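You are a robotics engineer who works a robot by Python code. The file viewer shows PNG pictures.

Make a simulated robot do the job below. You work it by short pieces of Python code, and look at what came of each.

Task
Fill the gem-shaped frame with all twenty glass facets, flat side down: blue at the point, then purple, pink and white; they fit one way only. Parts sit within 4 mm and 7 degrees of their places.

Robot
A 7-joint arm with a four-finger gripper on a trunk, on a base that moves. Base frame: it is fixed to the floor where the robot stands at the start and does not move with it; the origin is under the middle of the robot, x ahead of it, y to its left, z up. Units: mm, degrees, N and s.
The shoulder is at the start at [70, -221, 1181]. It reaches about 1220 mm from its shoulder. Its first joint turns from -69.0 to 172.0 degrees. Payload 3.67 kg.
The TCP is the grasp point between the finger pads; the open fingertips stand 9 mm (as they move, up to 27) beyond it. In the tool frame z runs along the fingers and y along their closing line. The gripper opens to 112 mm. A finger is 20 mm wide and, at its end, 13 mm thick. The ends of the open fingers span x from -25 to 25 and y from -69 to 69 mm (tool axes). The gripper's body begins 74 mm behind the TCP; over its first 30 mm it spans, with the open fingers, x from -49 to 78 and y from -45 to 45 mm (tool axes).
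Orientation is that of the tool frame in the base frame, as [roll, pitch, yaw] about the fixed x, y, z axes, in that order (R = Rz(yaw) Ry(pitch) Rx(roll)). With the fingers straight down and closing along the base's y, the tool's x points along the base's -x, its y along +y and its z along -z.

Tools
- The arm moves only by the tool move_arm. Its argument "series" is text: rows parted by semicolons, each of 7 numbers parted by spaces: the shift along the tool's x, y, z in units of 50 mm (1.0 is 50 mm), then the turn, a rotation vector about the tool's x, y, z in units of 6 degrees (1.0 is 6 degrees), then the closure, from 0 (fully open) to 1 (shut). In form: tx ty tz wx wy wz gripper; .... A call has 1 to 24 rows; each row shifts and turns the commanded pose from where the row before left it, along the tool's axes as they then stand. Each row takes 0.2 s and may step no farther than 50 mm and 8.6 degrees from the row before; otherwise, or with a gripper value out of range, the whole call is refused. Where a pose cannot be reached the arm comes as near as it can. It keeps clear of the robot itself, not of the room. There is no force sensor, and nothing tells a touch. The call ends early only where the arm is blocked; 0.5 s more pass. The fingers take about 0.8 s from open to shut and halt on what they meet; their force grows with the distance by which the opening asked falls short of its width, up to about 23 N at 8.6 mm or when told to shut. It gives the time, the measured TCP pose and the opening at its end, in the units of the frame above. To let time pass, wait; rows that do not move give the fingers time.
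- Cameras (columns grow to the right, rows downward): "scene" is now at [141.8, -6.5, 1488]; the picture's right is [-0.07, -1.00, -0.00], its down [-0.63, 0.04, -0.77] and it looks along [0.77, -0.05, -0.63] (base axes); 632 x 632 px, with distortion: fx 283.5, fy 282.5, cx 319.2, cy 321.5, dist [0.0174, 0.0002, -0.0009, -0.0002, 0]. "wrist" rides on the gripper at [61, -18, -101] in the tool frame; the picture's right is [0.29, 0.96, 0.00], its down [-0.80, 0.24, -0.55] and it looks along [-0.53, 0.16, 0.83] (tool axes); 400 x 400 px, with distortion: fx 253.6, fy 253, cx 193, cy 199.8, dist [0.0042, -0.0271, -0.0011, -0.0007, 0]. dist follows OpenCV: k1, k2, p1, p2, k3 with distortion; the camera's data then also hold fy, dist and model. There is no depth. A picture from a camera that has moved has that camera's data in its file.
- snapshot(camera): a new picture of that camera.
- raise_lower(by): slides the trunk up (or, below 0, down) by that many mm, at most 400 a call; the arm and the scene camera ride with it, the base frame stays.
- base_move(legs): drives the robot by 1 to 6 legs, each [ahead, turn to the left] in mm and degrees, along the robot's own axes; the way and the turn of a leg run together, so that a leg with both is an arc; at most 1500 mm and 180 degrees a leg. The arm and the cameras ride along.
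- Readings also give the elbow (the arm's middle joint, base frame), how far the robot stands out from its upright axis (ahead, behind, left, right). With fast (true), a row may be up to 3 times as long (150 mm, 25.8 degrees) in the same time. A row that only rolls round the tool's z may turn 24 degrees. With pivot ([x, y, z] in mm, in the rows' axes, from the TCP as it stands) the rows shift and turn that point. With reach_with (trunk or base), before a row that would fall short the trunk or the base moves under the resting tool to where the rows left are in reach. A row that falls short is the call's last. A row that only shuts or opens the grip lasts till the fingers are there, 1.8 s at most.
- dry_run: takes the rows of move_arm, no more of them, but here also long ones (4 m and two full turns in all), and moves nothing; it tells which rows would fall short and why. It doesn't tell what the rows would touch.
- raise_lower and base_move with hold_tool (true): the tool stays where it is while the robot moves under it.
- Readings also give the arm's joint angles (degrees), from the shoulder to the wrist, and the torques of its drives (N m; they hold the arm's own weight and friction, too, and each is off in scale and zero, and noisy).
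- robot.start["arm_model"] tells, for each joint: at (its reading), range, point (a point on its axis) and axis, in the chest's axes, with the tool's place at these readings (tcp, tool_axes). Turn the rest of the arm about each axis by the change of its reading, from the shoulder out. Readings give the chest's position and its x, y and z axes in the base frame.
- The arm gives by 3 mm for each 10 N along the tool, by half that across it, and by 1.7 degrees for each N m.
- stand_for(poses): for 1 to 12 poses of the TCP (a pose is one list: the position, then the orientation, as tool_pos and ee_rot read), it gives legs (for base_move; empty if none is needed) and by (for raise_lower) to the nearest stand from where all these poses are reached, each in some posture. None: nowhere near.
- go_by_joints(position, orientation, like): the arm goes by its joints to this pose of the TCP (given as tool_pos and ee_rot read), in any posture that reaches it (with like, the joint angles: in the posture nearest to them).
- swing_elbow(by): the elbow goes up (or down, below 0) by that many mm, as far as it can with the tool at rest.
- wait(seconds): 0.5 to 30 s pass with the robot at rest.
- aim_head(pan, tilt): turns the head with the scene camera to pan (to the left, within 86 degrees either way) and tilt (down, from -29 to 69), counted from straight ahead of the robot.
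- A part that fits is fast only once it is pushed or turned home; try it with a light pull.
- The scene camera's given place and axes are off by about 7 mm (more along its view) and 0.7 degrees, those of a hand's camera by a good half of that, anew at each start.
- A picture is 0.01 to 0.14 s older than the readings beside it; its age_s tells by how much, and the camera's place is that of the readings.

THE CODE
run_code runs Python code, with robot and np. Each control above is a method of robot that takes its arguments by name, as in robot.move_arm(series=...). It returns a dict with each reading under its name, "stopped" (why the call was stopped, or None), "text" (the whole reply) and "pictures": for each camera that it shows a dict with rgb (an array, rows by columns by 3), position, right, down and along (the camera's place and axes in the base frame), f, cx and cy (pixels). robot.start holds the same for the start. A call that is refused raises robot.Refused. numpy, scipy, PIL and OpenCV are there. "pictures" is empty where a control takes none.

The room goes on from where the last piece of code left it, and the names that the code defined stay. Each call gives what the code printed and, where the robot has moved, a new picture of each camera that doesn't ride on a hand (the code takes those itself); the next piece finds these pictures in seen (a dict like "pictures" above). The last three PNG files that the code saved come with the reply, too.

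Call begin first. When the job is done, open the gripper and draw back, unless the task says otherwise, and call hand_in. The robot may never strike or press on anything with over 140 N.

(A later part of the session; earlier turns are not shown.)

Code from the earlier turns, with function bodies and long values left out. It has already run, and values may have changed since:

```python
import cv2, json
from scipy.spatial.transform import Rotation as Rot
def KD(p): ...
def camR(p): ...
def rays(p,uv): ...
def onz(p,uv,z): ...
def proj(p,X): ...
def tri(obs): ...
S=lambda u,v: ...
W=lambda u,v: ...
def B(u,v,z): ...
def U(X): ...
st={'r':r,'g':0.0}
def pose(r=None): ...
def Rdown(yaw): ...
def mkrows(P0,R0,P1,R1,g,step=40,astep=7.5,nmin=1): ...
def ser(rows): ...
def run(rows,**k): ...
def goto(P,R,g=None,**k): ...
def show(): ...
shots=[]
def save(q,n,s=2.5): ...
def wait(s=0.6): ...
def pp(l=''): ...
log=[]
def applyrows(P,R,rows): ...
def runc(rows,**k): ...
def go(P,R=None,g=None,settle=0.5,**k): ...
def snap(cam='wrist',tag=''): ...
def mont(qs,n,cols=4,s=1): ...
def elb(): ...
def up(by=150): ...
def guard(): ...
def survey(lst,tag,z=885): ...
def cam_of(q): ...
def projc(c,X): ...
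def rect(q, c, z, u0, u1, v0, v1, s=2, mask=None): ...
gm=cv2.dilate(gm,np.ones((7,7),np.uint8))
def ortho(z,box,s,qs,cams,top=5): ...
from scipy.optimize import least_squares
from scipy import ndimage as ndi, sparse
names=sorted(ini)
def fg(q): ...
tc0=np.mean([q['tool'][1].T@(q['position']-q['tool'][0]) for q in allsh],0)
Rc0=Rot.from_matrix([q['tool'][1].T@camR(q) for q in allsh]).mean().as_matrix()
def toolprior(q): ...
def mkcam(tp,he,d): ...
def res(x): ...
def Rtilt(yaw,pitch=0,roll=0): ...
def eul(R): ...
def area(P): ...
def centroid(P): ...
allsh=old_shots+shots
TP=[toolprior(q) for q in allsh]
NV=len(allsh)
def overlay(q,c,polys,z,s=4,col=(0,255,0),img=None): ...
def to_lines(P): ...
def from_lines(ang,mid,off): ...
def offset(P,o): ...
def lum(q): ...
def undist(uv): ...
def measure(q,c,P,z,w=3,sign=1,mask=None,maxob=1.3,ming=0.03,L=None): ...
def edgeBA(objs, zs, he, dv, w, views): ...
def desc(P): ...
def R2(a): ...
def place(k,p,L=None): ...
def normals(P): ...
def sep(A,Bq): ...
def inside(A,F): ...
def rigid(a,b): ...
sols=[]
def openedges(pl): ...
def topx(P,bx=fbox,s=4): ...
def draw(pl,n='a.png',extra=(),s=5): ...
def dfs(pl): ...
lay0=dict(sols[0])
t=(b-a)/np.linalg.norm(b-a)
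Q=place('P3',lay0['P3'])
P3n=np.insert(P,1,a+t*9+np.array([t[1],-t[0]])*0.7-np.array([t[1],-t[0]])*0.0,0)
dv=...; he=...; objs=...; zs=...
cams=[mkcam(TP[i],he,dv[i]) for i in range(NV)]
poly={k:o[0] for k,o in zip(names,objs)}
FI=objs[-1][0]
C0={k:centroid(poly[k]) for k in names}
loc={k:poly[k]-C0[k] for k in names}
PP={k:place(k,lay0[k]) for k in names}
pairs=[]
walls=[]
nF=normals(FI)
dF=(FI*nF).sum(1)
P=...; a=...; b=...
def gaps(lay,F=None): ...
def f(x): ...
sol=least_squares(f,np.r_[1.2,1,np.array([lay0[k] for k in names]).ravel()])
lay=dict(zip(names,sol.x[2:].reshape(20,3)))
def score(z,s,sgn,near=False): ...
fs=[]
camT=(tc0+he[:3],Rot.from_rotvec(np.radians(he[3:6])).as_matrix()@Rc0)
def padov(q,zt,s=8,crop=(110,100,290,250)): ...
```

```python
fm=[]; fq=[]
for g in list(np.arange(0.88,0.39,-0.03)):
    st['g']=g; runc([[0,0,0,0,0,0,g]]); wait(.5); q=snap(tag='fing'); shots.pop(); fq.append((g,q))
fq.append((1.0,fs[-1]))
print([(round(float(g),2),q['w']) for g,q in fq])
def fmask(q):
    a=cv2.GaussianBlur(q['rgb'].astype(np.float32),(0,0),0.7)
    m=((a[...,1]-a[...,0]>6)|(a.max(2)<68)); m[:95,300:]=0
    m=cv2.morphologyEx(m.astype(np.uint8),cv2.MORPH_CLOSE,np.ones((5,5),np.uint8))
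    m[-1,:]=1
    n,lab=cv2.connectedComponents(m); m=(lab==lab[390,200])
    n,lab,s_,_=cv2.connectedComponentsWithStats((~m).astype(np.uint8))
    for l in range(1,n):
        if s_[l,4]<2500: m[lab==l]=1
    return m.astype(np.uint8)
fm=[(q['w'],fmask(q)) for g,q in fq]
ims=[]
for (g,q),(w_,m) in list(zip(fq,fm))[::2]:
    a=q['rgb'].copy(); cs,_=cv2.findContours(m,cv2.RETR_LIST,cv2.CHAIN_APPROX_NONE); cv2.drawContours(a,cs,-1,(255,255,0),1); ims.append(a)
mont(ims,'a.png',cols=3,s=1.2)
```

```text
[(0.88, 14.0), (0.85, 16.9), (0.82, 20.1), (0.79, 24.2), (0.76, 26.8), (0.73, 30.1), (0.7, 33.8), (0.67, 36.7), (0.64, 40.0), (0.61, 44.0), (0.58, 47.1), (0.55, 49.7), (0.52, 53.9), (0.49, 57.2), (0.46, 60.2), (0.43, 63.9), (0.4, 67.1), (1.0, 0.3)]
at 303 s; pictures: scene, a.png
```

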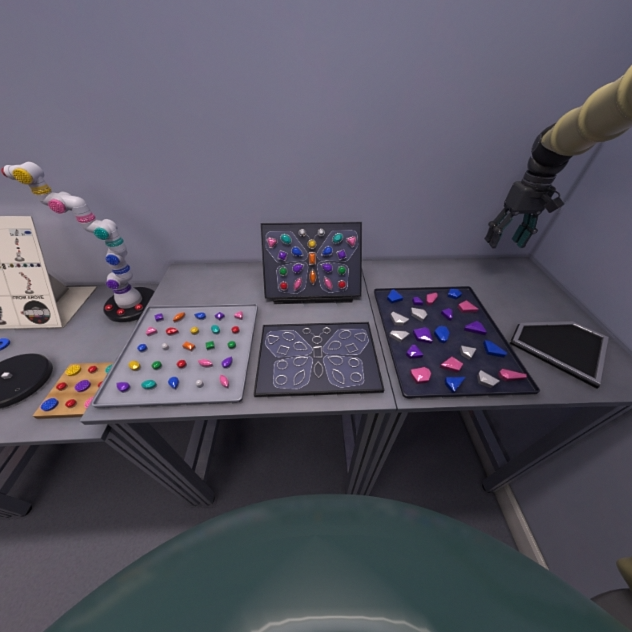

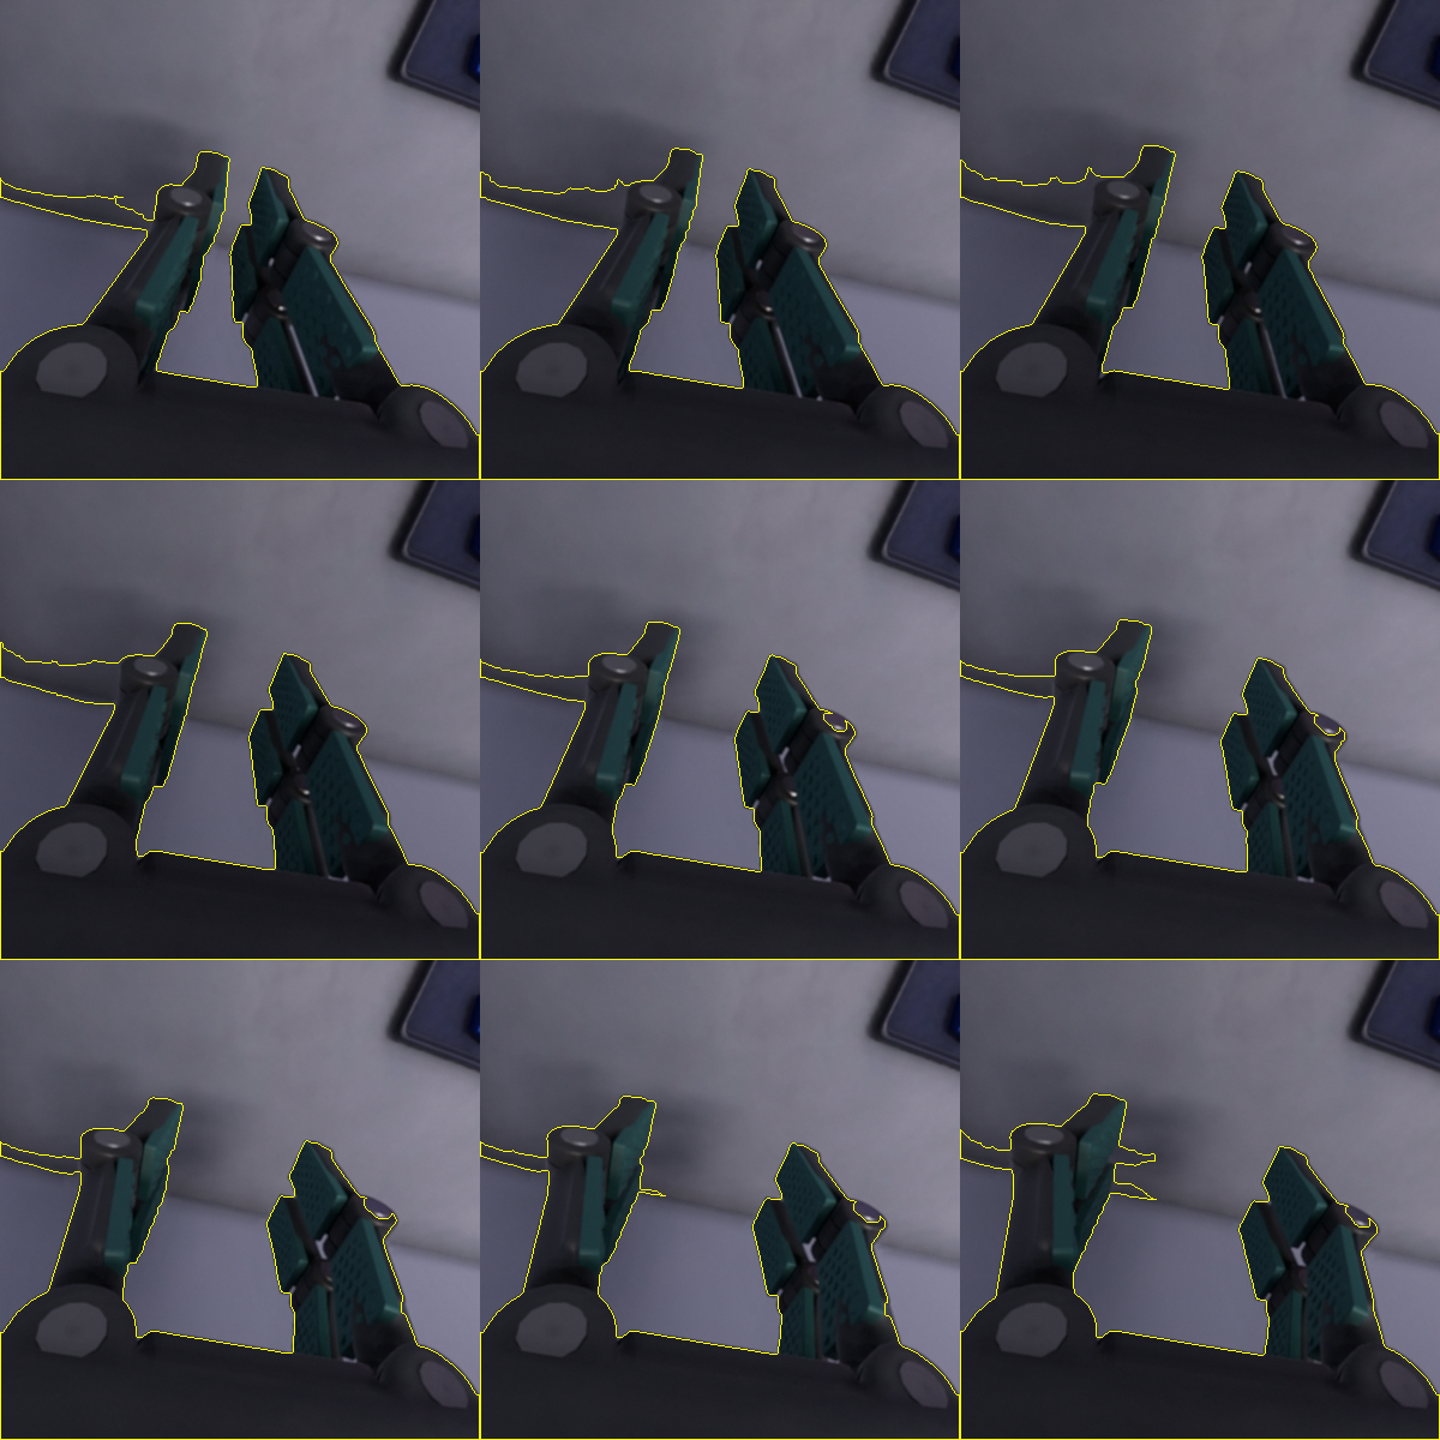

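```python
fm.sort(key=lambda t:t[0])
def sdf(m): return ndi.distance_transform_edt(1-m)-ndi.distance_transform_edt(m)
FS=[(w_,sdf(cv2.morphologyEx(m,cv2.MORPH_OPEN,np.ones((3,3),np.uint8)))) for w_,m in fm]
def maskfor(w_,grow=2.0,leftonly=False):
    if w_>100: return gm
    ws=np.array([t[0] for t in FS]); i=int(np.clip(np.searchsorted(ws,w_),1,len(ws)-1)); t=np.clip((w_-ws[i-1])/(ws[i]-ws[i-1]),0,1)
    m=(FS[i-1][1]*(1-t)+FS[i][1]*t<grow)
    if leftonly:
        yy,xx=np.mgrid[:400,:400]; m&=~((xx>206-(yy-150)*0.2)&(yy<290))
    return m.astype(np.uint8)
ZG=817.45; ZR=815.05; BIAS=0.32
def meas3(q,c,V,w=3,sign=1,mask=None,edges=None,maxob=1.4,ming=0.025,L=None,inner=None):
    L=lum(q) if L is None else L; out=[]
    for e in (range(len(V)) if edges is None else edges):
        a,b=V[e],V[(e+1)%len(V)]; ln=np.linalg.norm(b-a); t=(b-a)/ln; n=np.array([t[1],-t[0],0])
        sc0=253/np.linalg.norm((a+b)/2-c[0]); lp=ln*sc0
        if lp<6: continue
        m=min(2.5/lp,0.45); s=np.linspace(m,1-m,max(2,min(80,int(lp/2.0))))
        X=a+s[:,None]*(b-a)
        uv=projc(c,X); tt=projc(c,X+t*.1)-uv; nn=(projc(c,X+n*.1)-uv)
        ok=(uv>w+2).all(1)&(uv<397-w).all(1)&(np.linalg.norm(X[:,:2]-c[0][:2],axis=1)<maxob*(c[0][2]-X[:,2]))
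        if not ok.any(): continue
        uv,tt,nn,X=uv[ok],tt[ok],nn[ok],X[ok]
        tt/=np.linalg.norm(tt,axis=1)[:,None]; ni=np.c_[tt[:,1],-tt[:,0]]; ni*=np.sign((ni*nn).sum(1))[:,None]
        d=np.arange(-w-1.5,w+1.51,.25); pts=uv[:,None]+ni[:,None]*d[None,:,None]
        pr=ndi.map_coordinates(L,[pts[...,1],pts[...,0]],order=1,mode='nearest')
        mk=ndi.map_coordinates(mask,[pts[...,1],pts[...,0]],order=0,mode='nearest')[:,4:-4].any(1)
        g=-sign*ndi.gaussian_filter1d(pr,2.5,axis=1,order=1,mode='nearest')*4
        gg=g[:,6:-6]; j=gg.argmax(1); r_=np.arange(len(j)); good=(~mk)&(j>0)&(j<gg.shape[1]-1)&(gg[r_,j]>ming)
        j=j+6; y0,y1,y2=g[r_,j-1],g[r_,j],g[r_,j+1]; dd=d[j]+.25*.5*(y0-y2)/np.minimum(y0-2*y1+y2,-1e-9)-BIAS*sign
        if good.any(): out.append((e,undist((uv+ni*dd[:,None])[good]),(uv+ni*dd[:,None])[good]))
    return out
def lres(c,V,ms):
    Vc=(V-c[0])@c[1]; r=[]
    for e,ry,_ in ms:
        l=np.cross(Vc[e],Vc[(e+1)%len(V)]); r.append(ry@l/np.hypot(l[0],l[1])*253.3)
    return np.concatenate(r) if r else np.zeros(0)
def v3(P,z): return np.c_[P,np.full(len(P),z)]
def body(k,p):  # p: u,v,angle(deg),z of the shoulder,tilt about u,tilt about v
    R=Rot.from_rotvec(np.radians([p[4],p[5],0])).as_matrix()@Rot.from_euler('z',p[2],degrees=True).as_matrix()
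    return v3(loc[k],0)@R.T+np.array([p[0],p[1],p[3]])
def gn(f,x,x0,pw,scale,its=4):
    for it in range(its):
        r0=f(x); J=np.array([(f(x+np.eye(len(x))[i]*1e-3)-r0)/1e-3 for i in range(len(x))]).T
        wt=1/(1+(r0/scale)**2)/0.5**2
        H=J.T@(J*wt[:,None])+np.diag(pw**2); x=x-np.linalg.solve(H,J.T@(wt*r0)+pw**2*(x-x0))
    return x,f(x),np.sqrt(np.diag(np.linalg.inv(H)))
ontray=set(names); placed={}; traypose={k:np.r_[C0[k],0,ZG,0,0] for k in names}
def exposed(k): return [e for (a,e,j,f) in pairs if a==k and j not in placed]
def wallfree(): return FI
def statics(skip=()):
    S=[(v3(FI,ZR),-1,None,'F')]+[(body(k,traypose[k]),1,None,k) for k in ontray if k not in skip]
    S+=[(body(k,p_),1,exposed(k),k) for k,p_ in placed.items() if k not in skip]
    return S
def locate(q,S=None,mask=None,ws=(4,2.5),verbose=False):
    S=statics() if S is None else S; mask=maskfor(q['w']) if mask is None else mask
    tp=toolprior(q); d=np.zeros(6); pw=np.array([1/.5]*3+[1/.04]*3)
    for w_ in ws:
        c=mkcam(tp,he,d); M=[(V,meas3(q,c,V,w_,sg,mask,ed)) for V,sg,ed,_ in S]; M=[m for m in M if m[1]]
        if not M: sd_=np.ones(6); r=np.zeros(0); break
        def f(x):
            c=mkcam(tp,he,x); return np.concatenate([lres(c,V,ms) for V,ms in M])
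        d,r,sd_=gn(f,d,np.zeros(6),pw,0.15*w_,3)
    q['T']=(tp[0]+d[:3],Rot.from_rotvec(np.radians(d[3:])).as_matrix()@tp[1]); q['c']=mkcam(tp,he,d); q['fit']=(len(r),np.median(abs(r)) if len(r) else 0,sd_[:3].round(2))
    return q['T']
def yawof(R): return np.degrees(np.arctan2(-R[1,0],-R[0,0]))
def rep(q,l=''):
    T=q['T']; print(l,'cmd',U(q['C'][0]).round(2),'vis',T[0].round(2),'d',(T[0]-U(q['C'][0])).round(2),'yaw %.2f'%yawof(T[1]),'tilt',np.degrees(T[1][:2,2]).round(2),'n %d mad %.2f'%q['fit'][:2],q['fit'][2],'w',q['w'])
def G(w_): return float(np.clip(1-w_/112.0,0,1))
go(B(730,-685,900),Rdown(0),g=G(30)); guard()
for z in (860,842,838,836,835,834,833,832):
    go(B(730,-685,z),step=10); q=snap(tag='touch'); locate(q); rep(q)
save(q,'a.png')
```

```text
cmd [ 730. -685.  860.] vis [ 728.59 -685.5   859.79] d [-1.41 -0.5  -0.21] yaw -0.01 tilt [-0.12  0.11] n 3 mad 1.68 [0.41 0.4  0.48] w 30.1
 cmd [ 730. -685.  842.] vis [ 729.63 -684.44  841.69] d [-0.37  0.56 -0.31] yaw 0.02 tilt [-0.05  0.13] n 2 mad 0.80 [0.41 0.4  0.49] w 30.1
 cmd [ 730. -685.  838.] vis [ 729.79 -684.91  837.75] d [-0.21  0.09 -0.25] yaw 0.03 tilt [-0.09  0.12] n 0 mad 0.00 [1. 1. 1.] w 30.1
 cmd [ 730. -685.  836.] vis [ 728.69 -683.4   837.14] d [-1.31  1.6   1.14] yaw 0.09 tilt [-0.03  0.05] n 1 mad 1.17 [0.47 0.47 0.5 ] w 30.1
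 cmd [ 730. -685.  835.] vis [ 728.68 -683.39  837.09] d [-1.32  1.61  2.09] yaw 0.09 tilt [-0.03  0.04] n 1 mad 1.08 [0.47 0.46 0.49] w 30.1
 cmd [ 730. -685.  834.] vis [ 728.63 -683.33  837.12] d [-1.37  1.67  3.12] yaw 0.09 tilt [-0.02  0.04] n 1 mad 0.71 [0.45 0.44 0.49] w 30.1
 cmd [ 730. -685.  833.] vis [ 728.92 -683.64  836.95] d [-1.08  1.36  3.95] yaw 0.08 tilt [-0.02  0.03] n 1 mad 2.49 [0.49 0.49 0.5 ] w 30.1
 cmd [ 730. -685.  832.] vis [ 728.9  -683.55  836.96] d [-1.1   1.45  4.96] yaw 0.08 tilt [-0.09  0.03] n 1 mad 2.58 [0.49 0.49 0.5 ] w 30.1
at 314 s; pictures: scene, a.png
```

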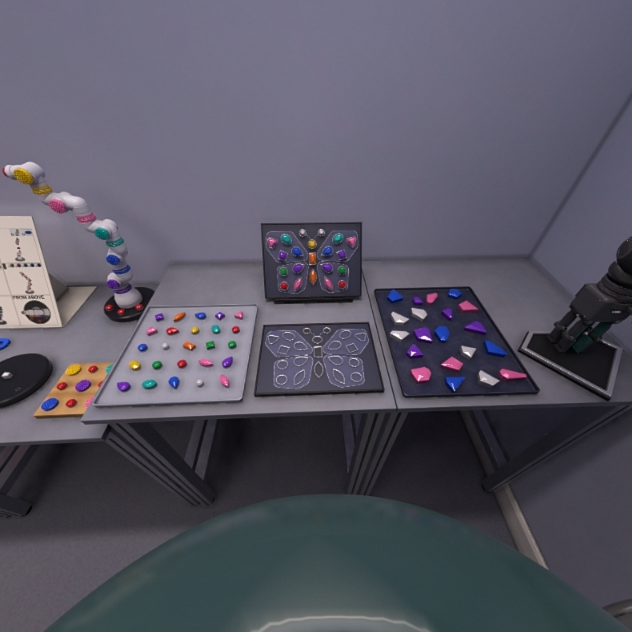

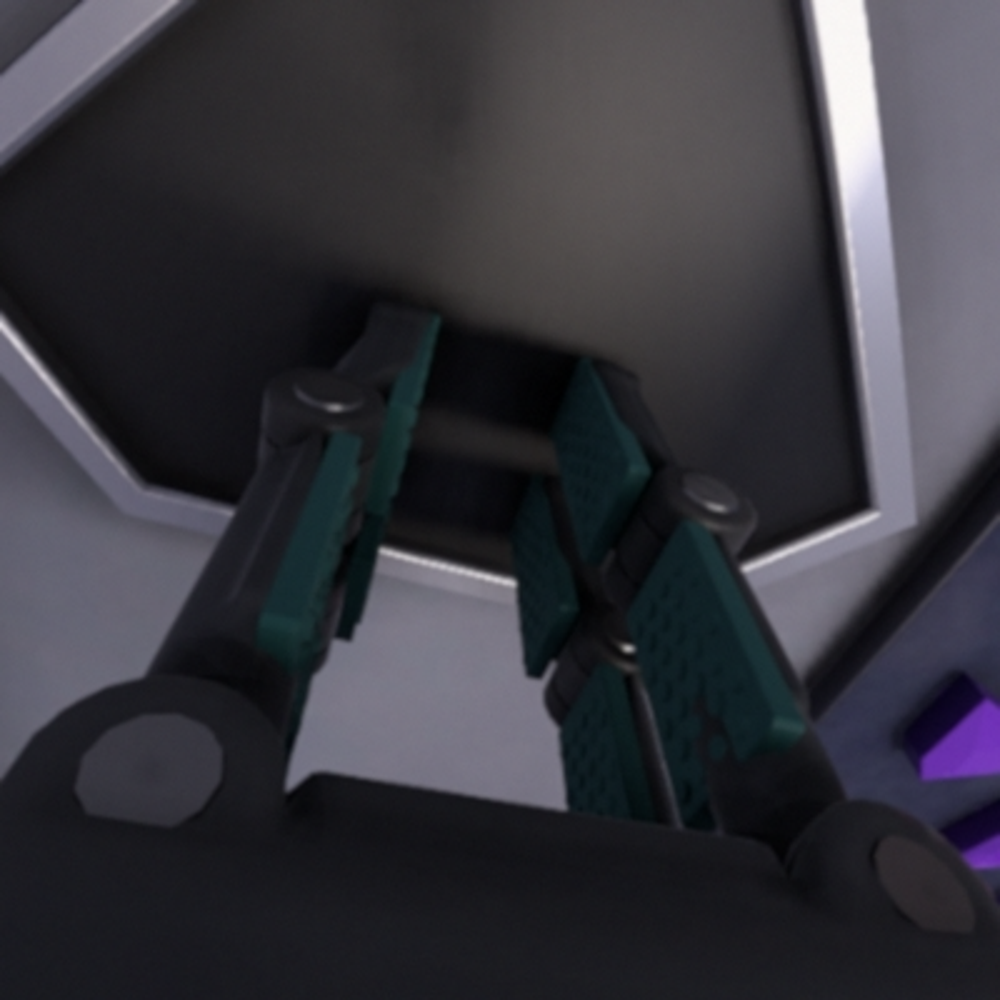

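```python
go(B(730,-685,900),step=15); pp()
tq=[q for q in shots if q['tag']=='touch']
ims=[overlay(q,q['c'],[FI],ZR,s=2) for q in (tq[0],tq[1],tq[-1])]
q=snap(); locate(q); ims.append(overlay(q,q['c'],[FI],ZR,s=2)); rep(q)
mont(ims,'a.png',cols=2)
```

```text
315.9 [ 728.8 -686.9  899.8] yaw -0.00 tilt [-0.1  0.1] w 30.1
 cmd [ 730. -685.  900.] vis [ 728.91 -685.53  899.85] d [-1.09 -0.53 -0.15] yaw -0.00 tilt [-0.05  0.15] n 81 mad 0.08 [0.2  0.31 0.3 ] w 30.1
at 316 s; pictures: scene, a.png
```

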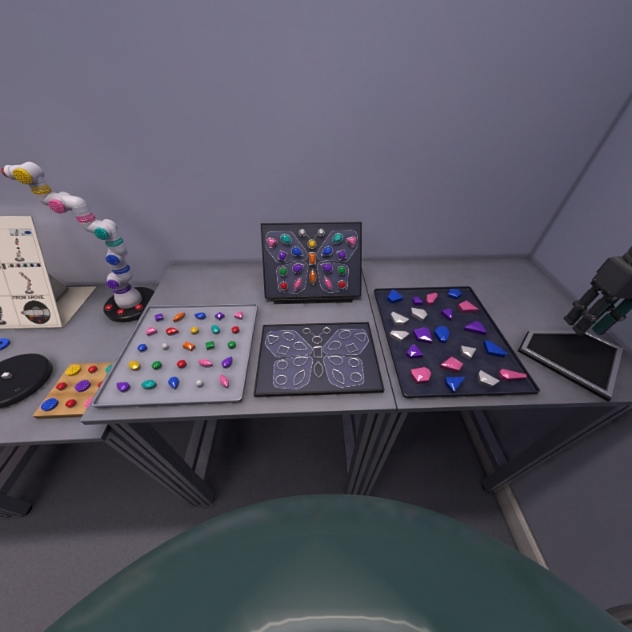

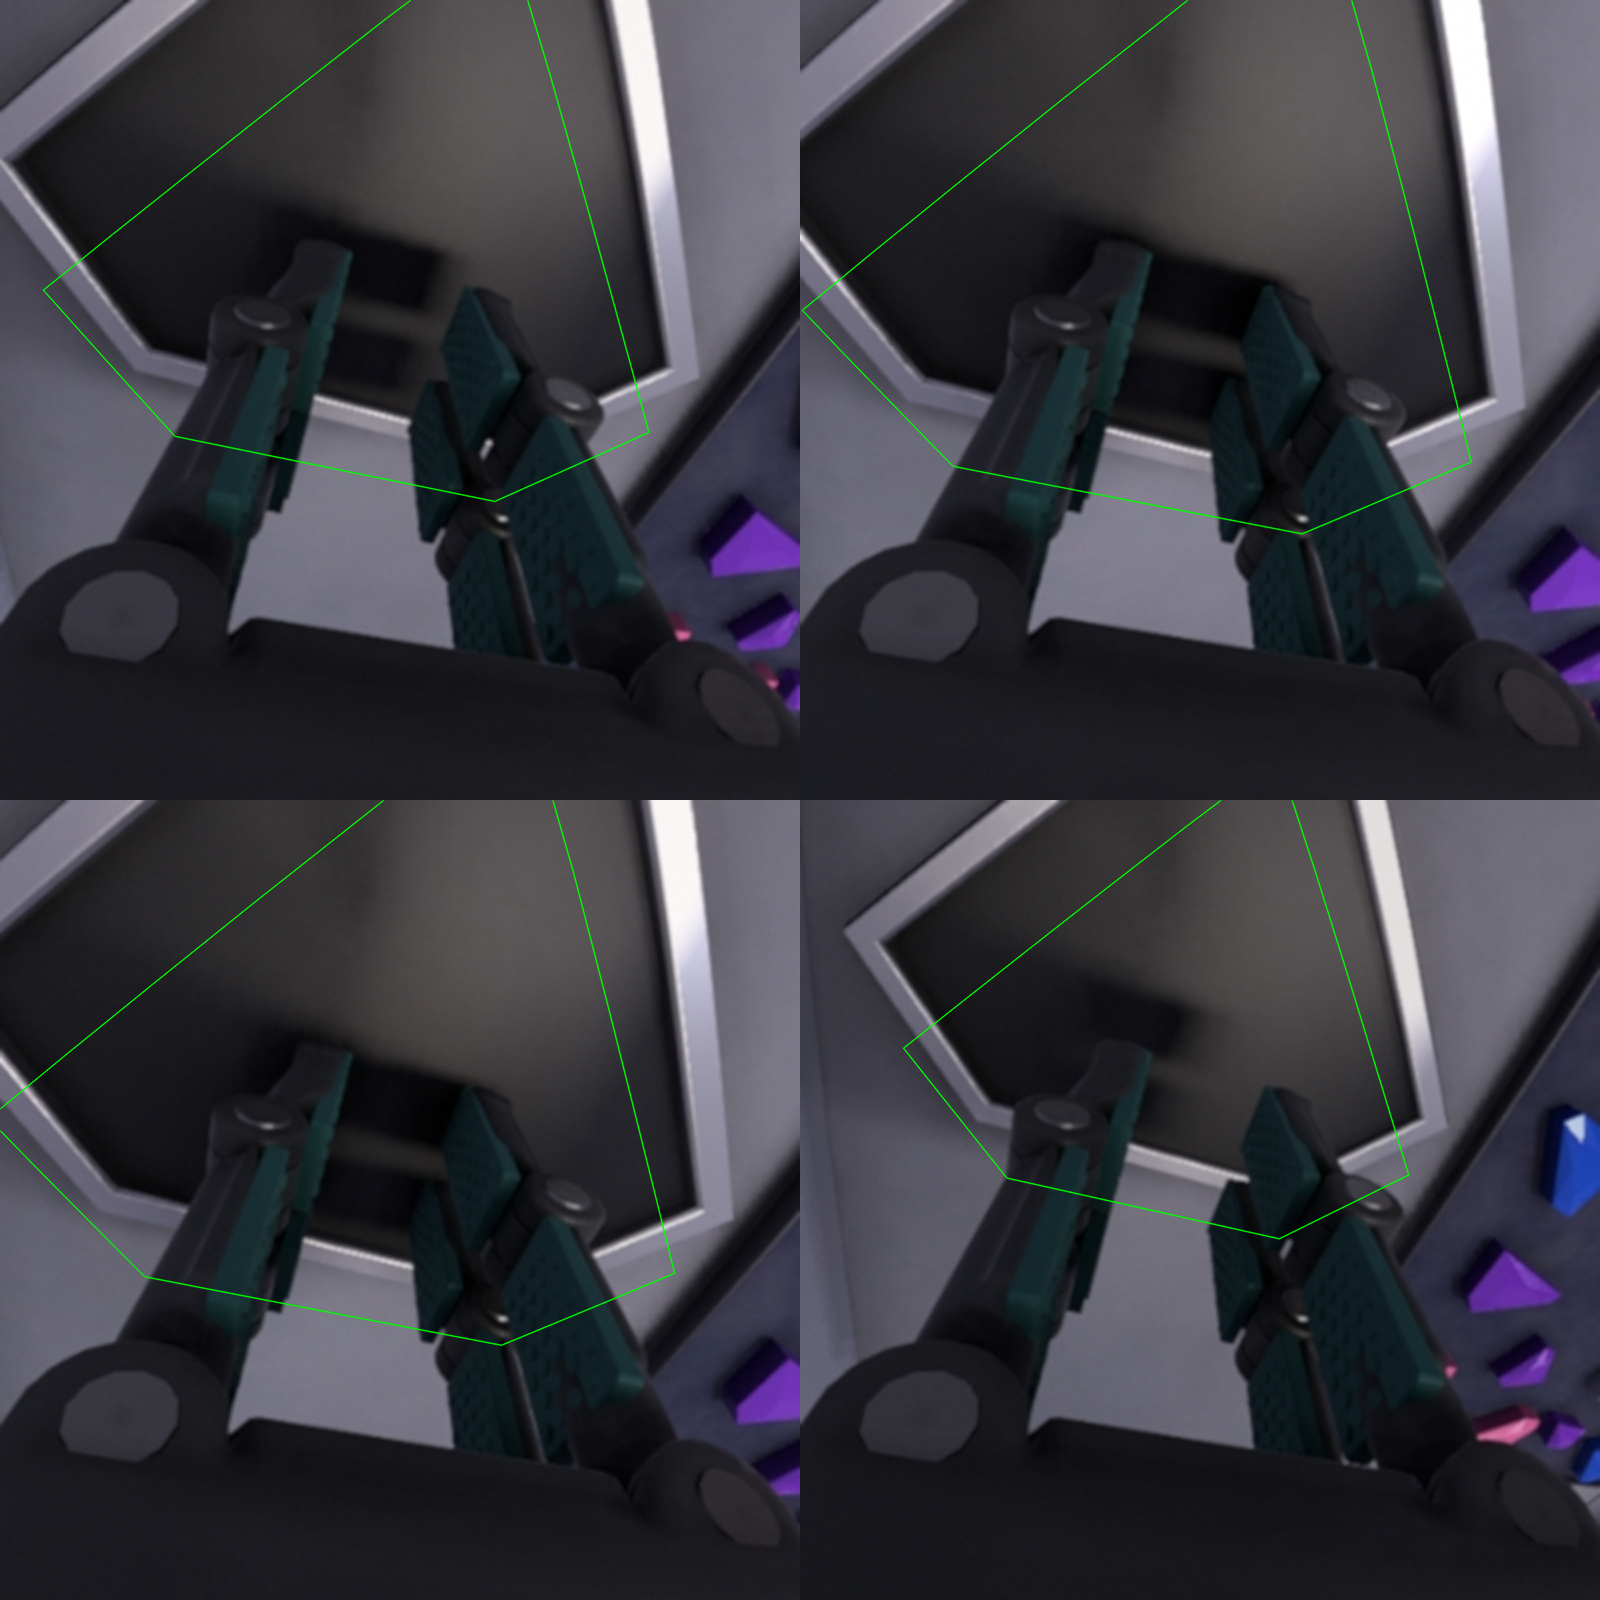

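```python
print([(l[0].round(),l[2].round(1),l[3]) for l in log[-11:-7]])
FI0=FI.copy(); lay_0={k:v.copy() for k,v in lay.items()}; FC=centroid(FI0)
def fpoly(fp): return (FI0-FC)@R2(np.radians(fp[2])).T+FC+fp[:2]
X=np.array([np.array(q['c'][0])+ (lambda d:d*(ZR-q['c'][0][2])/d[2])(q['c'][1]@undist([uv])[0]) for uv in [((879-800)/2-.25,(941-800)/2-.25),((1422-800)/2-.25,(1119-800)/2-.25)]])
print(X, FI0[[2,0]])
p_=rigid(FI0[[2,0]]-FC,X[:,:2]); fp=np.r_[p_[:2]-FC,np.degrees(p_[2])]; print(fp)
fv=[]
go(B(700,-640,900),Rdown(0),g=0.0); fv.append(snap())
go(B(760,-620,900),Rdown(0)); fv.append(snap())
go(B(720,-640,900),Rdown(-90)); fv.append(snap())
go(B(700,-690,900),Rdown(-150)); fv.append(snap())
go(B(700,-620,900),Rdown(-150)); fv.append(snap())
def fitframe(qs,fp,ws=(6,4,2.5)):
    n=len(qs); x0=np.r_[fp,ZR,np.zeros(6*n)]; x=x0.copy(); pw=np.r_[[1e-3]*3,1/.2,np.tile([1/.45]*3+[1/.04]*3,n)]; tps=[toolprior(q) for q in qs]
    for w_ in ws:
        M=[]
        for i,q in enumerate(qs):
            c=mkcam(tps[i],he,x[4+6*i:10+6*i]); mk=maskfor(q['w'])
            M.append((meas3(q,c,v3(fpoly(x[:3]),x[3]),w_,-1,mk),[(V,meas3(q,c,V,w_,1,mk)) for V,sg,ed,k in statics() if k in ontray]))
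        def f(x):
            r=[]
            for i,(mf,ms) in enumerate(M):
                c=mkcam(tps[i],he,x[4+6*i:10+6*i]); r.append(lres(c,v3(fpoly(x[:3]),x[3]),mf)); r+=[lres(c,V,m) for V,m in ms if m]
            return np.concatenate(r)
        x,r,sd_=gn(f,x,x0,pw,.15*w_,3)
    print('frame',x[:4].round(2),sd_[:4].round(2),len(r),np.median(abs(r)).round(2))
    for i,q in enumerate(qs): q['c']=mkcam(tps[i],he,x[4+6*i:10+6*i])
    return x[:3]
fp=fitframe(fv,fp)
mont([overlay(q,q['c'],[fpoly(fp)],ZR,s=2) for q in fv[:4]],'a.png',cols=2)
```

```text
[(array([1030., -640.,  930.]), array([ 0.8, -0. , -1.4,  0.1, -0. ,  0. ]), [132.5, 18.8, -9.2, 68.5, -6.4, -61.7, -18.0]), (array([ 730., -685.,  900.]), array([-1.6, -1.2, -1.1,  0.1,  0.1, -0. ]), [158.6, 23.2, -27.2, 111.6, -14.6, -39.5, -23.7]), (array([ 730., -685.,  860.]), array([-1.1, -1.2,  0.6,  0.1,  0.1, -0. ]), [155.2, 24.5, -26.6, 112.2, -14.8, -35.5, -23.4]), (array([ 730., -685.,  842.]), array([ 0.1,  0.4, -0.3,  0.1,  0.1, -0. ]), [153.6, 25.0, -26.3, 112.4, -14.9, -33.7, -23.2])]
[[ 712.20449123 -793.97029127  815.05      ]
 [ 717.95814344 -588.30203303  815.05      ]] [[ 746.89981364 -786.34253451]
 [ 742.53030743 -580.13914583]]
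[-29.63203349  -7.19287341  -2.81638608]
frame [-29.36  -6.25  -2.73 814.77] [0.07 0.07 0.03 0.11] 1328 0.16
at 326 s; pictures: scene, a.png
```

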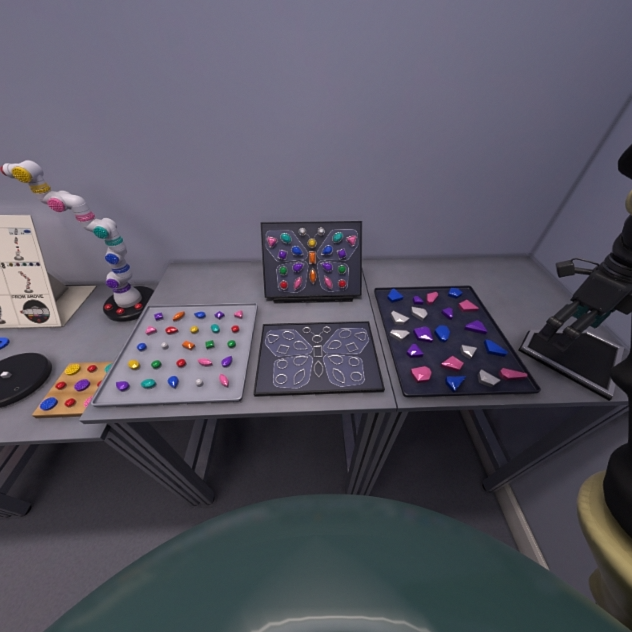

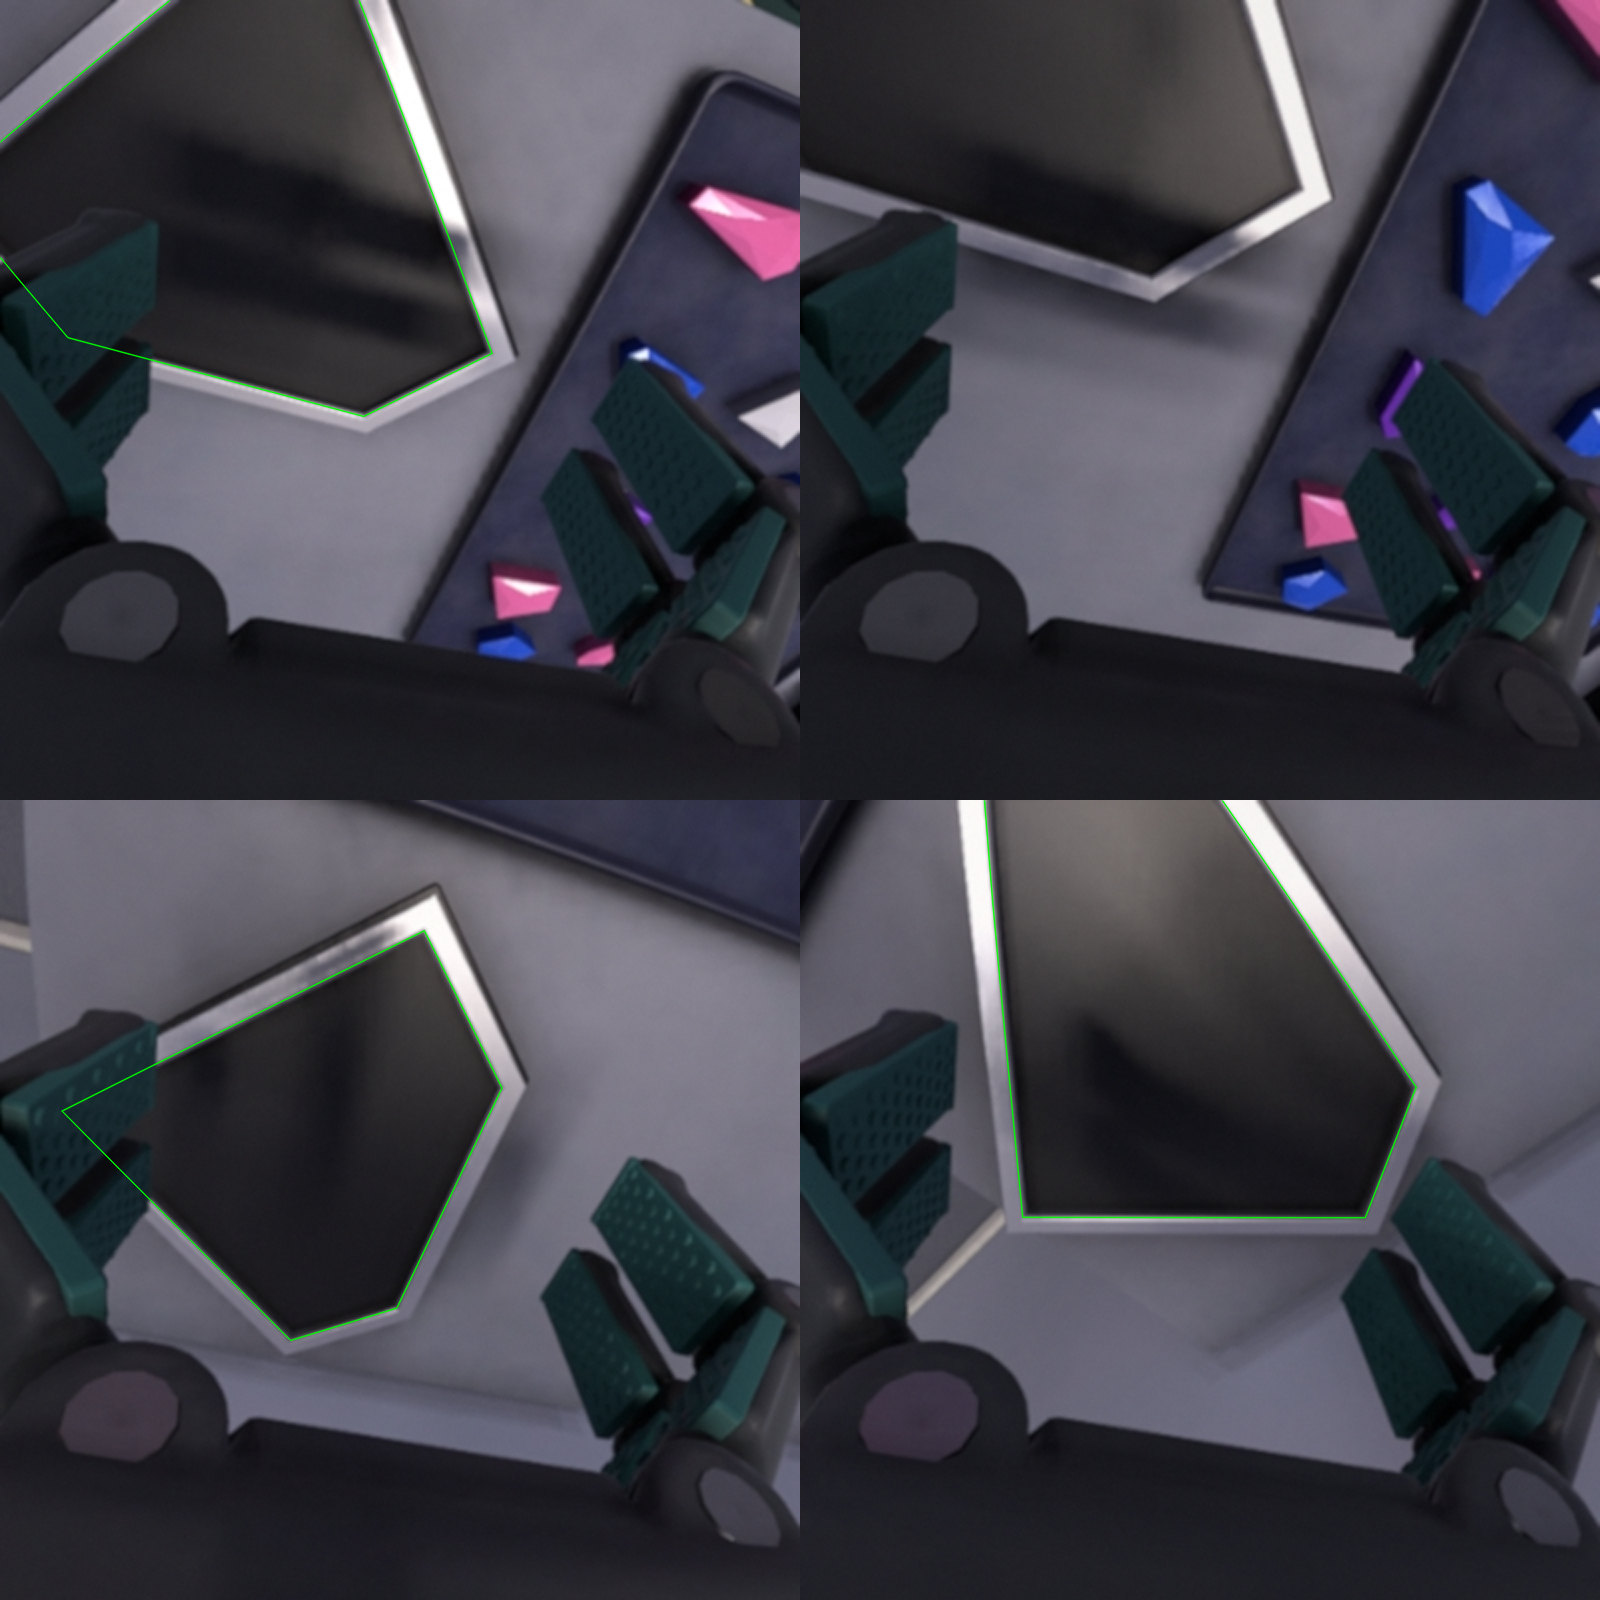

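```python
def setframe(fp_):
    global FI,lay,fp
    fp=np.array(fp_,float); FI=fpoly(fp); a=np.radians(fp[2])
    lay={k:np.r_[R2(a)@(v[:2]-FC)+FC+fp[:2],v[2]+a] for k,v in lay_0.items()}
setframe(fp)
for q in tq: locate(q); rep(q)
go(B(700,-680,880),Rdown(0),g=G(30)); guard()
for d in [(0,0,0),(0,0,-30),(.5,0,-30),(1,0,-30),(.5,0,-30),(0,0,-30),(0,.5,-30),(0,1,-30),(0,.5,-30),(0,0,-30),(0,0,-31),(0,0,-35),(0,0,-30)]:
    go(B(700+d[0],-680+d[1],880+d[2]),step=12); q=snap(); locate(q); rep(q)
```

```text
cmd [ 730. -685.  860.] vis [ 729.25 -685.38  859.8 ] d [-0.75 -0.38 -0.2 ] yaw -0.05 tilt [-0.09  0.17] n 143 mad 0.42 [0.07 0.07 0.08] w 30.1
 cmd [ 730. -685.  842.] vis [ 729.69 -683.42  841.74] d [-0.31  1.58 -0.26] yaw 0.03 tilt [-0.05  0.16] n 122 mad 0.21 [0.05 0.05 0.06] w 30.1
 cmd [ 730. -685.  838.] vis [ 729.94 -684.04  837.34] d [-0.06  0.96 -0.66] yaw 0.05 tilt [-0.09  0.14] n 127 mad 0.23 [0.06 0.07 0.07] w 30.1
 cmd [ 730. -685.  836.] vis [ 729.26 -683.29  836.76] d [-0.74  1.71  0.76] yaw 0.11 tilt [-0.02  0.08] n 128 mad 0.25 [0.05 0.05 0.06] w 30.1
 cmd [ 730. -685.  835.] vis [ 729.26 -683.29  836.74] d [-0.74  1.71  1.74] yaw 0.10 tilt [-0.02  0.07] n 128 mad 0.24 [0.05 0.05 0.06] w 30.1
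 cmd [ 730. -685.  834.] vis [ 729.27 -683.29  836.74] d [-0.73  1.71  2.74] yaw 0.10 tilt [-0.02  0.07] n 129 mad 0.25 [0.05 0.05 0.06] w 30.1
 cmd [ 730. -685.  833.] vis [ 729.27 -683.28  836.72] d [-0.73  1.72  3.72] yaw 0.10 tilt [-0.02  0.07] n 127 mad 0.24 [0.05 0.05 0.06] w 30.1
 cmd [ 730. -685.  832.] vis [ 729.31 -683.28  836.7 ] d [-0.69  1.72  4.7 ] yaw 0.10 tilt [-0.09  0.07] n 128 mad 0.24 [0.05 0.05 0.06] w 30.1
 cmd [ 700. -680.  880.] vis [ 700.   -679.74  878.96] d [-0.    0.26 -1.04] yaw -0.08 tilt [ 0.06 -0.15] n 233 mad 0.34 [0.08 0.08 0.09] w 30.5
 cmd [ 700. -680.  850.] vis [ 700.11 -678.6   849.05] d [ 0.11  1.4  -0.95] yaw -0.11 tilt [ 0.05 -0.14] n 163 mad 0.17 [0.05 0.05 0.07] w 30.5
 cmd [ 700.5 -680.   850. ] vis [ 700.54 -679.9   849.02] d [ 0.04  0.1  -0.98] yaw -0.10 tilt [ 0.01 -0.15] n 181 mad 0.45 [0.07 0.06 0.09] w 30.5
 cmd [ 701. -680.  850.] vis [ 700.48 -679.91  848.97] d [-0.52  0.09 -1.03] yaw -0.09 tilt [ 0.01 -0.15] n 174 mad 0.56 [0.07 0.06 0.1 ] w 30.5
 cmd [ 700.5 -680.   850. ] vis [ 699.66 -679.83  849.5 ] d [-0.84  0.17 -0.5 ] yaw -0.13 tilt [ 0.02 -0.1 ] n 189 mad 0.36 [0.06 0.06 0.08] w 30.5
 cmd [ 700. -680.  850.] vis [ 699.68 -679.75  849.45] d [-0.32  0.25 -0.55] yaw -0.14 tilt [ 0.02 -0.1 ] n 190 mad 0.40 [0.06 0.06 0.08] w 30.5
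 cmd [ 700.  -679.5  850. ] vis [ 699.68 -679.78  849.49] d [-0.32 -0.28 -0.51] yaw -0.13 tilt [ 0.02 -0.1 ] n 188 mad 0.37 [0.06 0.06 0.08] w 30.5
 cmd [ 700. -679.  850.] vis [ 699.83 -679.22  849.98] d [-0.17 -0.22 -0.02] yaw -0.15 tilt [ 0.02 -0.11] n 179 mad 0.33 [0.06 0.06 0.08] w 30.5
 cmd [ 700.  -679.5  850. ] vis [ 699.8  -679.26  849.96] d [-0.2   0.24 -0.04] yaw -0.14 tilt [ 0.02 -0.11] n 183 mad 0.35 [0.06 0.06 0.08] w 30.5
 cmd [ 700. -680.  850.] vis [ 699.53 -680.08  849.71] d [-0.47 -0.08 -0.29] yaw -0.14 tilt [ 0.02 -0.1 ] n 177 mad 0.30 [0.06 0.05 0.08] w 30.5
 cmd [ 700. -680.  849.] vis [ 700.25 -678.74  848.54] d [ 0.25  1.26 -0.46] yaw -0.09 tilt [ 0.02 -0.09] n 160 mad 0.15 [0.05 0.05 0.07] w 30.5
 cmd [ 700. -680.  845.] vis [ 699.35 -679.2   845.01] d [-0.65  0.8   0.01] yaw -0.05 tilt [ 0.04 -0.12] n 165 mad 0.15 [0.05 0.04 0.07] w 30.5
 cmd [ 700. -680.  850.] vis [ 700.02 -678.82  849.19] d [ 0.02  1.18 -0.81] yaw -0.05 tilt [ 0.06 -0.16] n 163 mad 0.14 [0.05 0.05 0.07] w 30.5
at 344 s; pictures: scene
```

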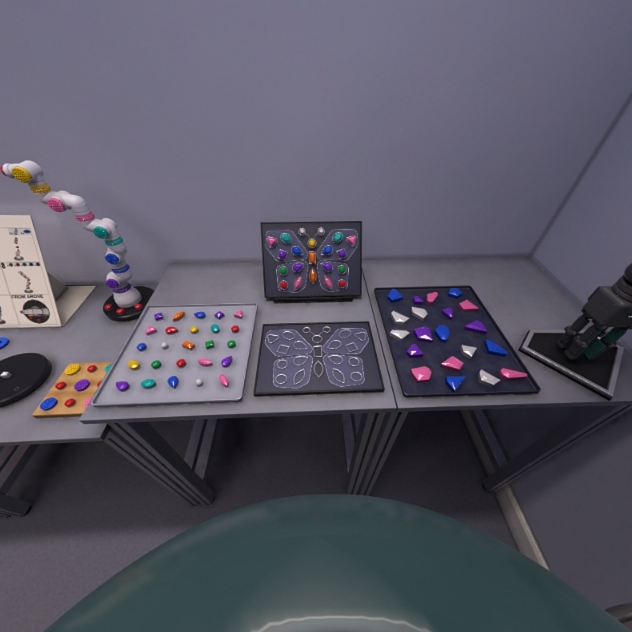

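```python
q=shots[-1]
a=overlay(q,q['c'],[FI],ZR,s=4)
for e,ry,uv in meas3(q,q['c'],v3(FI,ZR),2.5,-1,maskfor(q['w'])):
    for p_ in uv: cv2.circle(a,tuple(np.round((p_+.5)*4).astype(int)),2,(255,0,0),-1)
save(np.clip((a[:1100]/255.)**.6*255,0,255).astype(np.uint8),'a.png',1)
# profiles across each rim edge, averaged along it, as a function of the offset at rim height
import matplotlib; matplotlib.use('Agg'); import matplotlib.pyplot as plt
fig,ax=plt.subplots(5,1,figsize=(12,14))
for q in fv+[shots[-1],shots[-13]]:
    nn=normals(FI); mk=maskfor(q['w'])
    for e in range(5):
        s=np.linspace(.1,.9,30); X=FI[e]+s[:,None]*(FI[(e+1)%5]-FI[e]); d=np.arange(-8,14,.2)
        XX=X[:,None]+d[None,:,None]*nn[e]; uv=projc(q['c'],np.concatenate([XX,np.full(XX.shape[:2]+(1,),ZR)],2))
        ok=((uv>1)&(uv<398)).all((1,2))
        if ok.sum()<4: continue
        uv=uv[ok]; ok=~ndi.map_coordinates(mk,[uv[...,1],uv[...,0]],order=0).any(1)
        if ok.sum()<4: continue
        pr=ndi.map_coordinates(lum(q),[uv[ok,:,1],uv[ok,:,0]],order=1).mean(0)
        ax[e].plot(d,pr,label='%.2f'%((q['c'][0][:2]-FI[e])@nn[e]/(q['c'][0][2]-ZR))); ax[e].legend(); ax[e].grid(True)
plt.tight_layout(); plt.savefig('b.png',dpi=80); plt.close()
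```

```text
Traceback (most recent call last):
  File "code36", line 8, in <module>
    import matplotlib; matplotlib.use('Agg'); import matplotlib.pyplot as plt
    ^^^^^^^^^^^^^^^^^
ModuleNotFoundError: No module named 'matplotlib'
at 344 s; pictures: a.png
```

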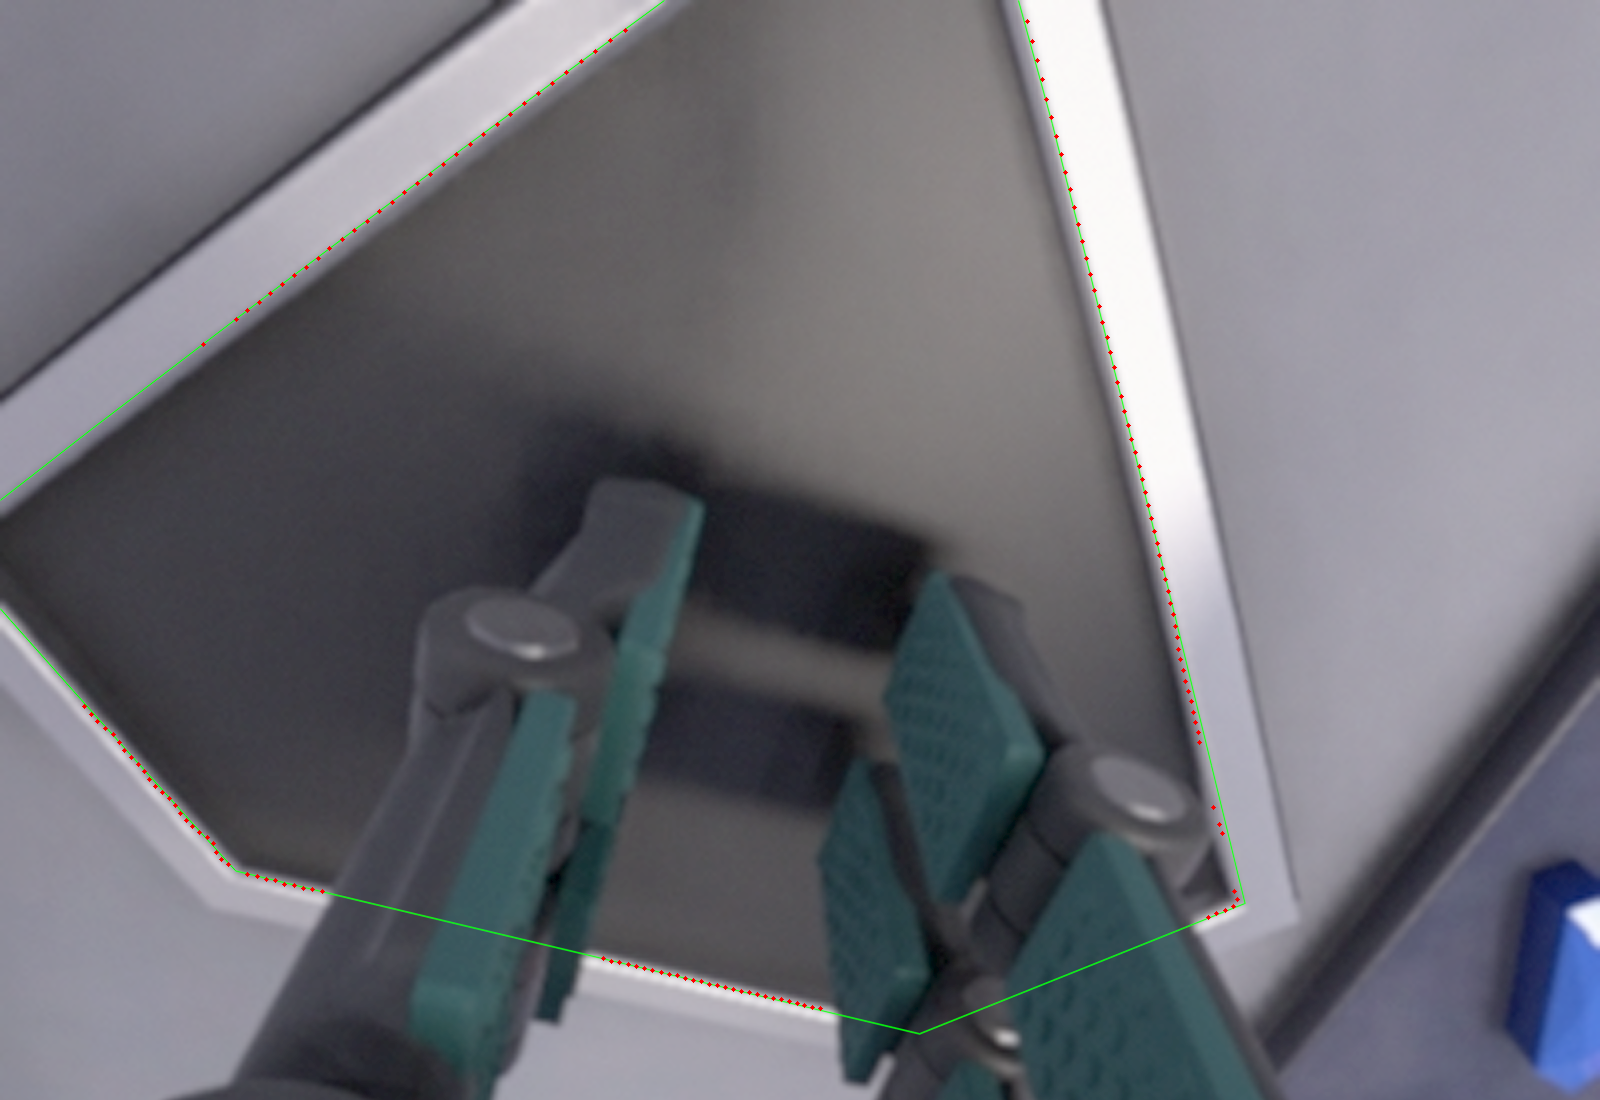

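```python
def rimprof(q,c,F,e,s0=.1,s1=.9,z=ZR,d=np.arange(-8,14,.1)):
    nn=normals(F); mk=maskfor(q['w'])
    s=np.linspace(s0,s1,20); X=F[e]+s[:,None]*(F[(e+1)%5]-F[e])
    XX=X[:,None]+d[None,:,None]*nn[e]; uv=projc(c,np.concatenate([XX,np.full(XX.shape[:2]+(1,),z)],2))
    ok=((uv>1)&(uv<398)).all((1,2))
    if ok.sum()<6: return None
    uv=uv[ok]; ok=~ndi.map_coordinates(mk,[uv[...,1],uv[...,0]],order=0).any(1)
    if ok.sum()<6: return None
    sc=np.linalg.norm(uv[ok,-1]-uv[ok,0],axis=1).mean()/(d[-1]-d[0])
    return ndi.map_coordinates(lum(q),[uv[ok,:,1],uv[ok,:,0]],order=3).mean(0),(c[0][:2]-F[e])@nn[e]/(c[0][2]-z),sc
PR=[]
for i in range(NV):
    for e in range(5):
        for s0,s1 in ((.1,.35),(.38,.62),(.65,.9)):
            r_=rimprof(allsh[i],cams[i],FI0,e,s0,s1)
            if r_ and r_[2]>0.8: PR.append(r_+(e,i))
PR.sort(key=lambda t:t[1]); print(len(PR))
rows=[]
for pr,ob,sc,e,i in PR:
    a=np.clip(pr/pr.max(),0,1)**.7*255; a=np.repeat(np.repeat(a[None],12,0),5,1).astype(np.uint8); a=np.dstack([a]*3); a=np.ascontiguousarray(a)
    cv2.putText(a,'%.2f e%d s%.1f'%(ob,e,sc),(2,10),0,.38,(255,255,0),1); rows.append(a)
a=np.vstack(rows)
for d_ in range(-4,13,2): a[::6,int((d_+8)*50)]=(255,0,0) if d_ else (0,255,0)
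save(a,'a.png',1)
```

```text
152
at 344 s; pictures: a.png
```

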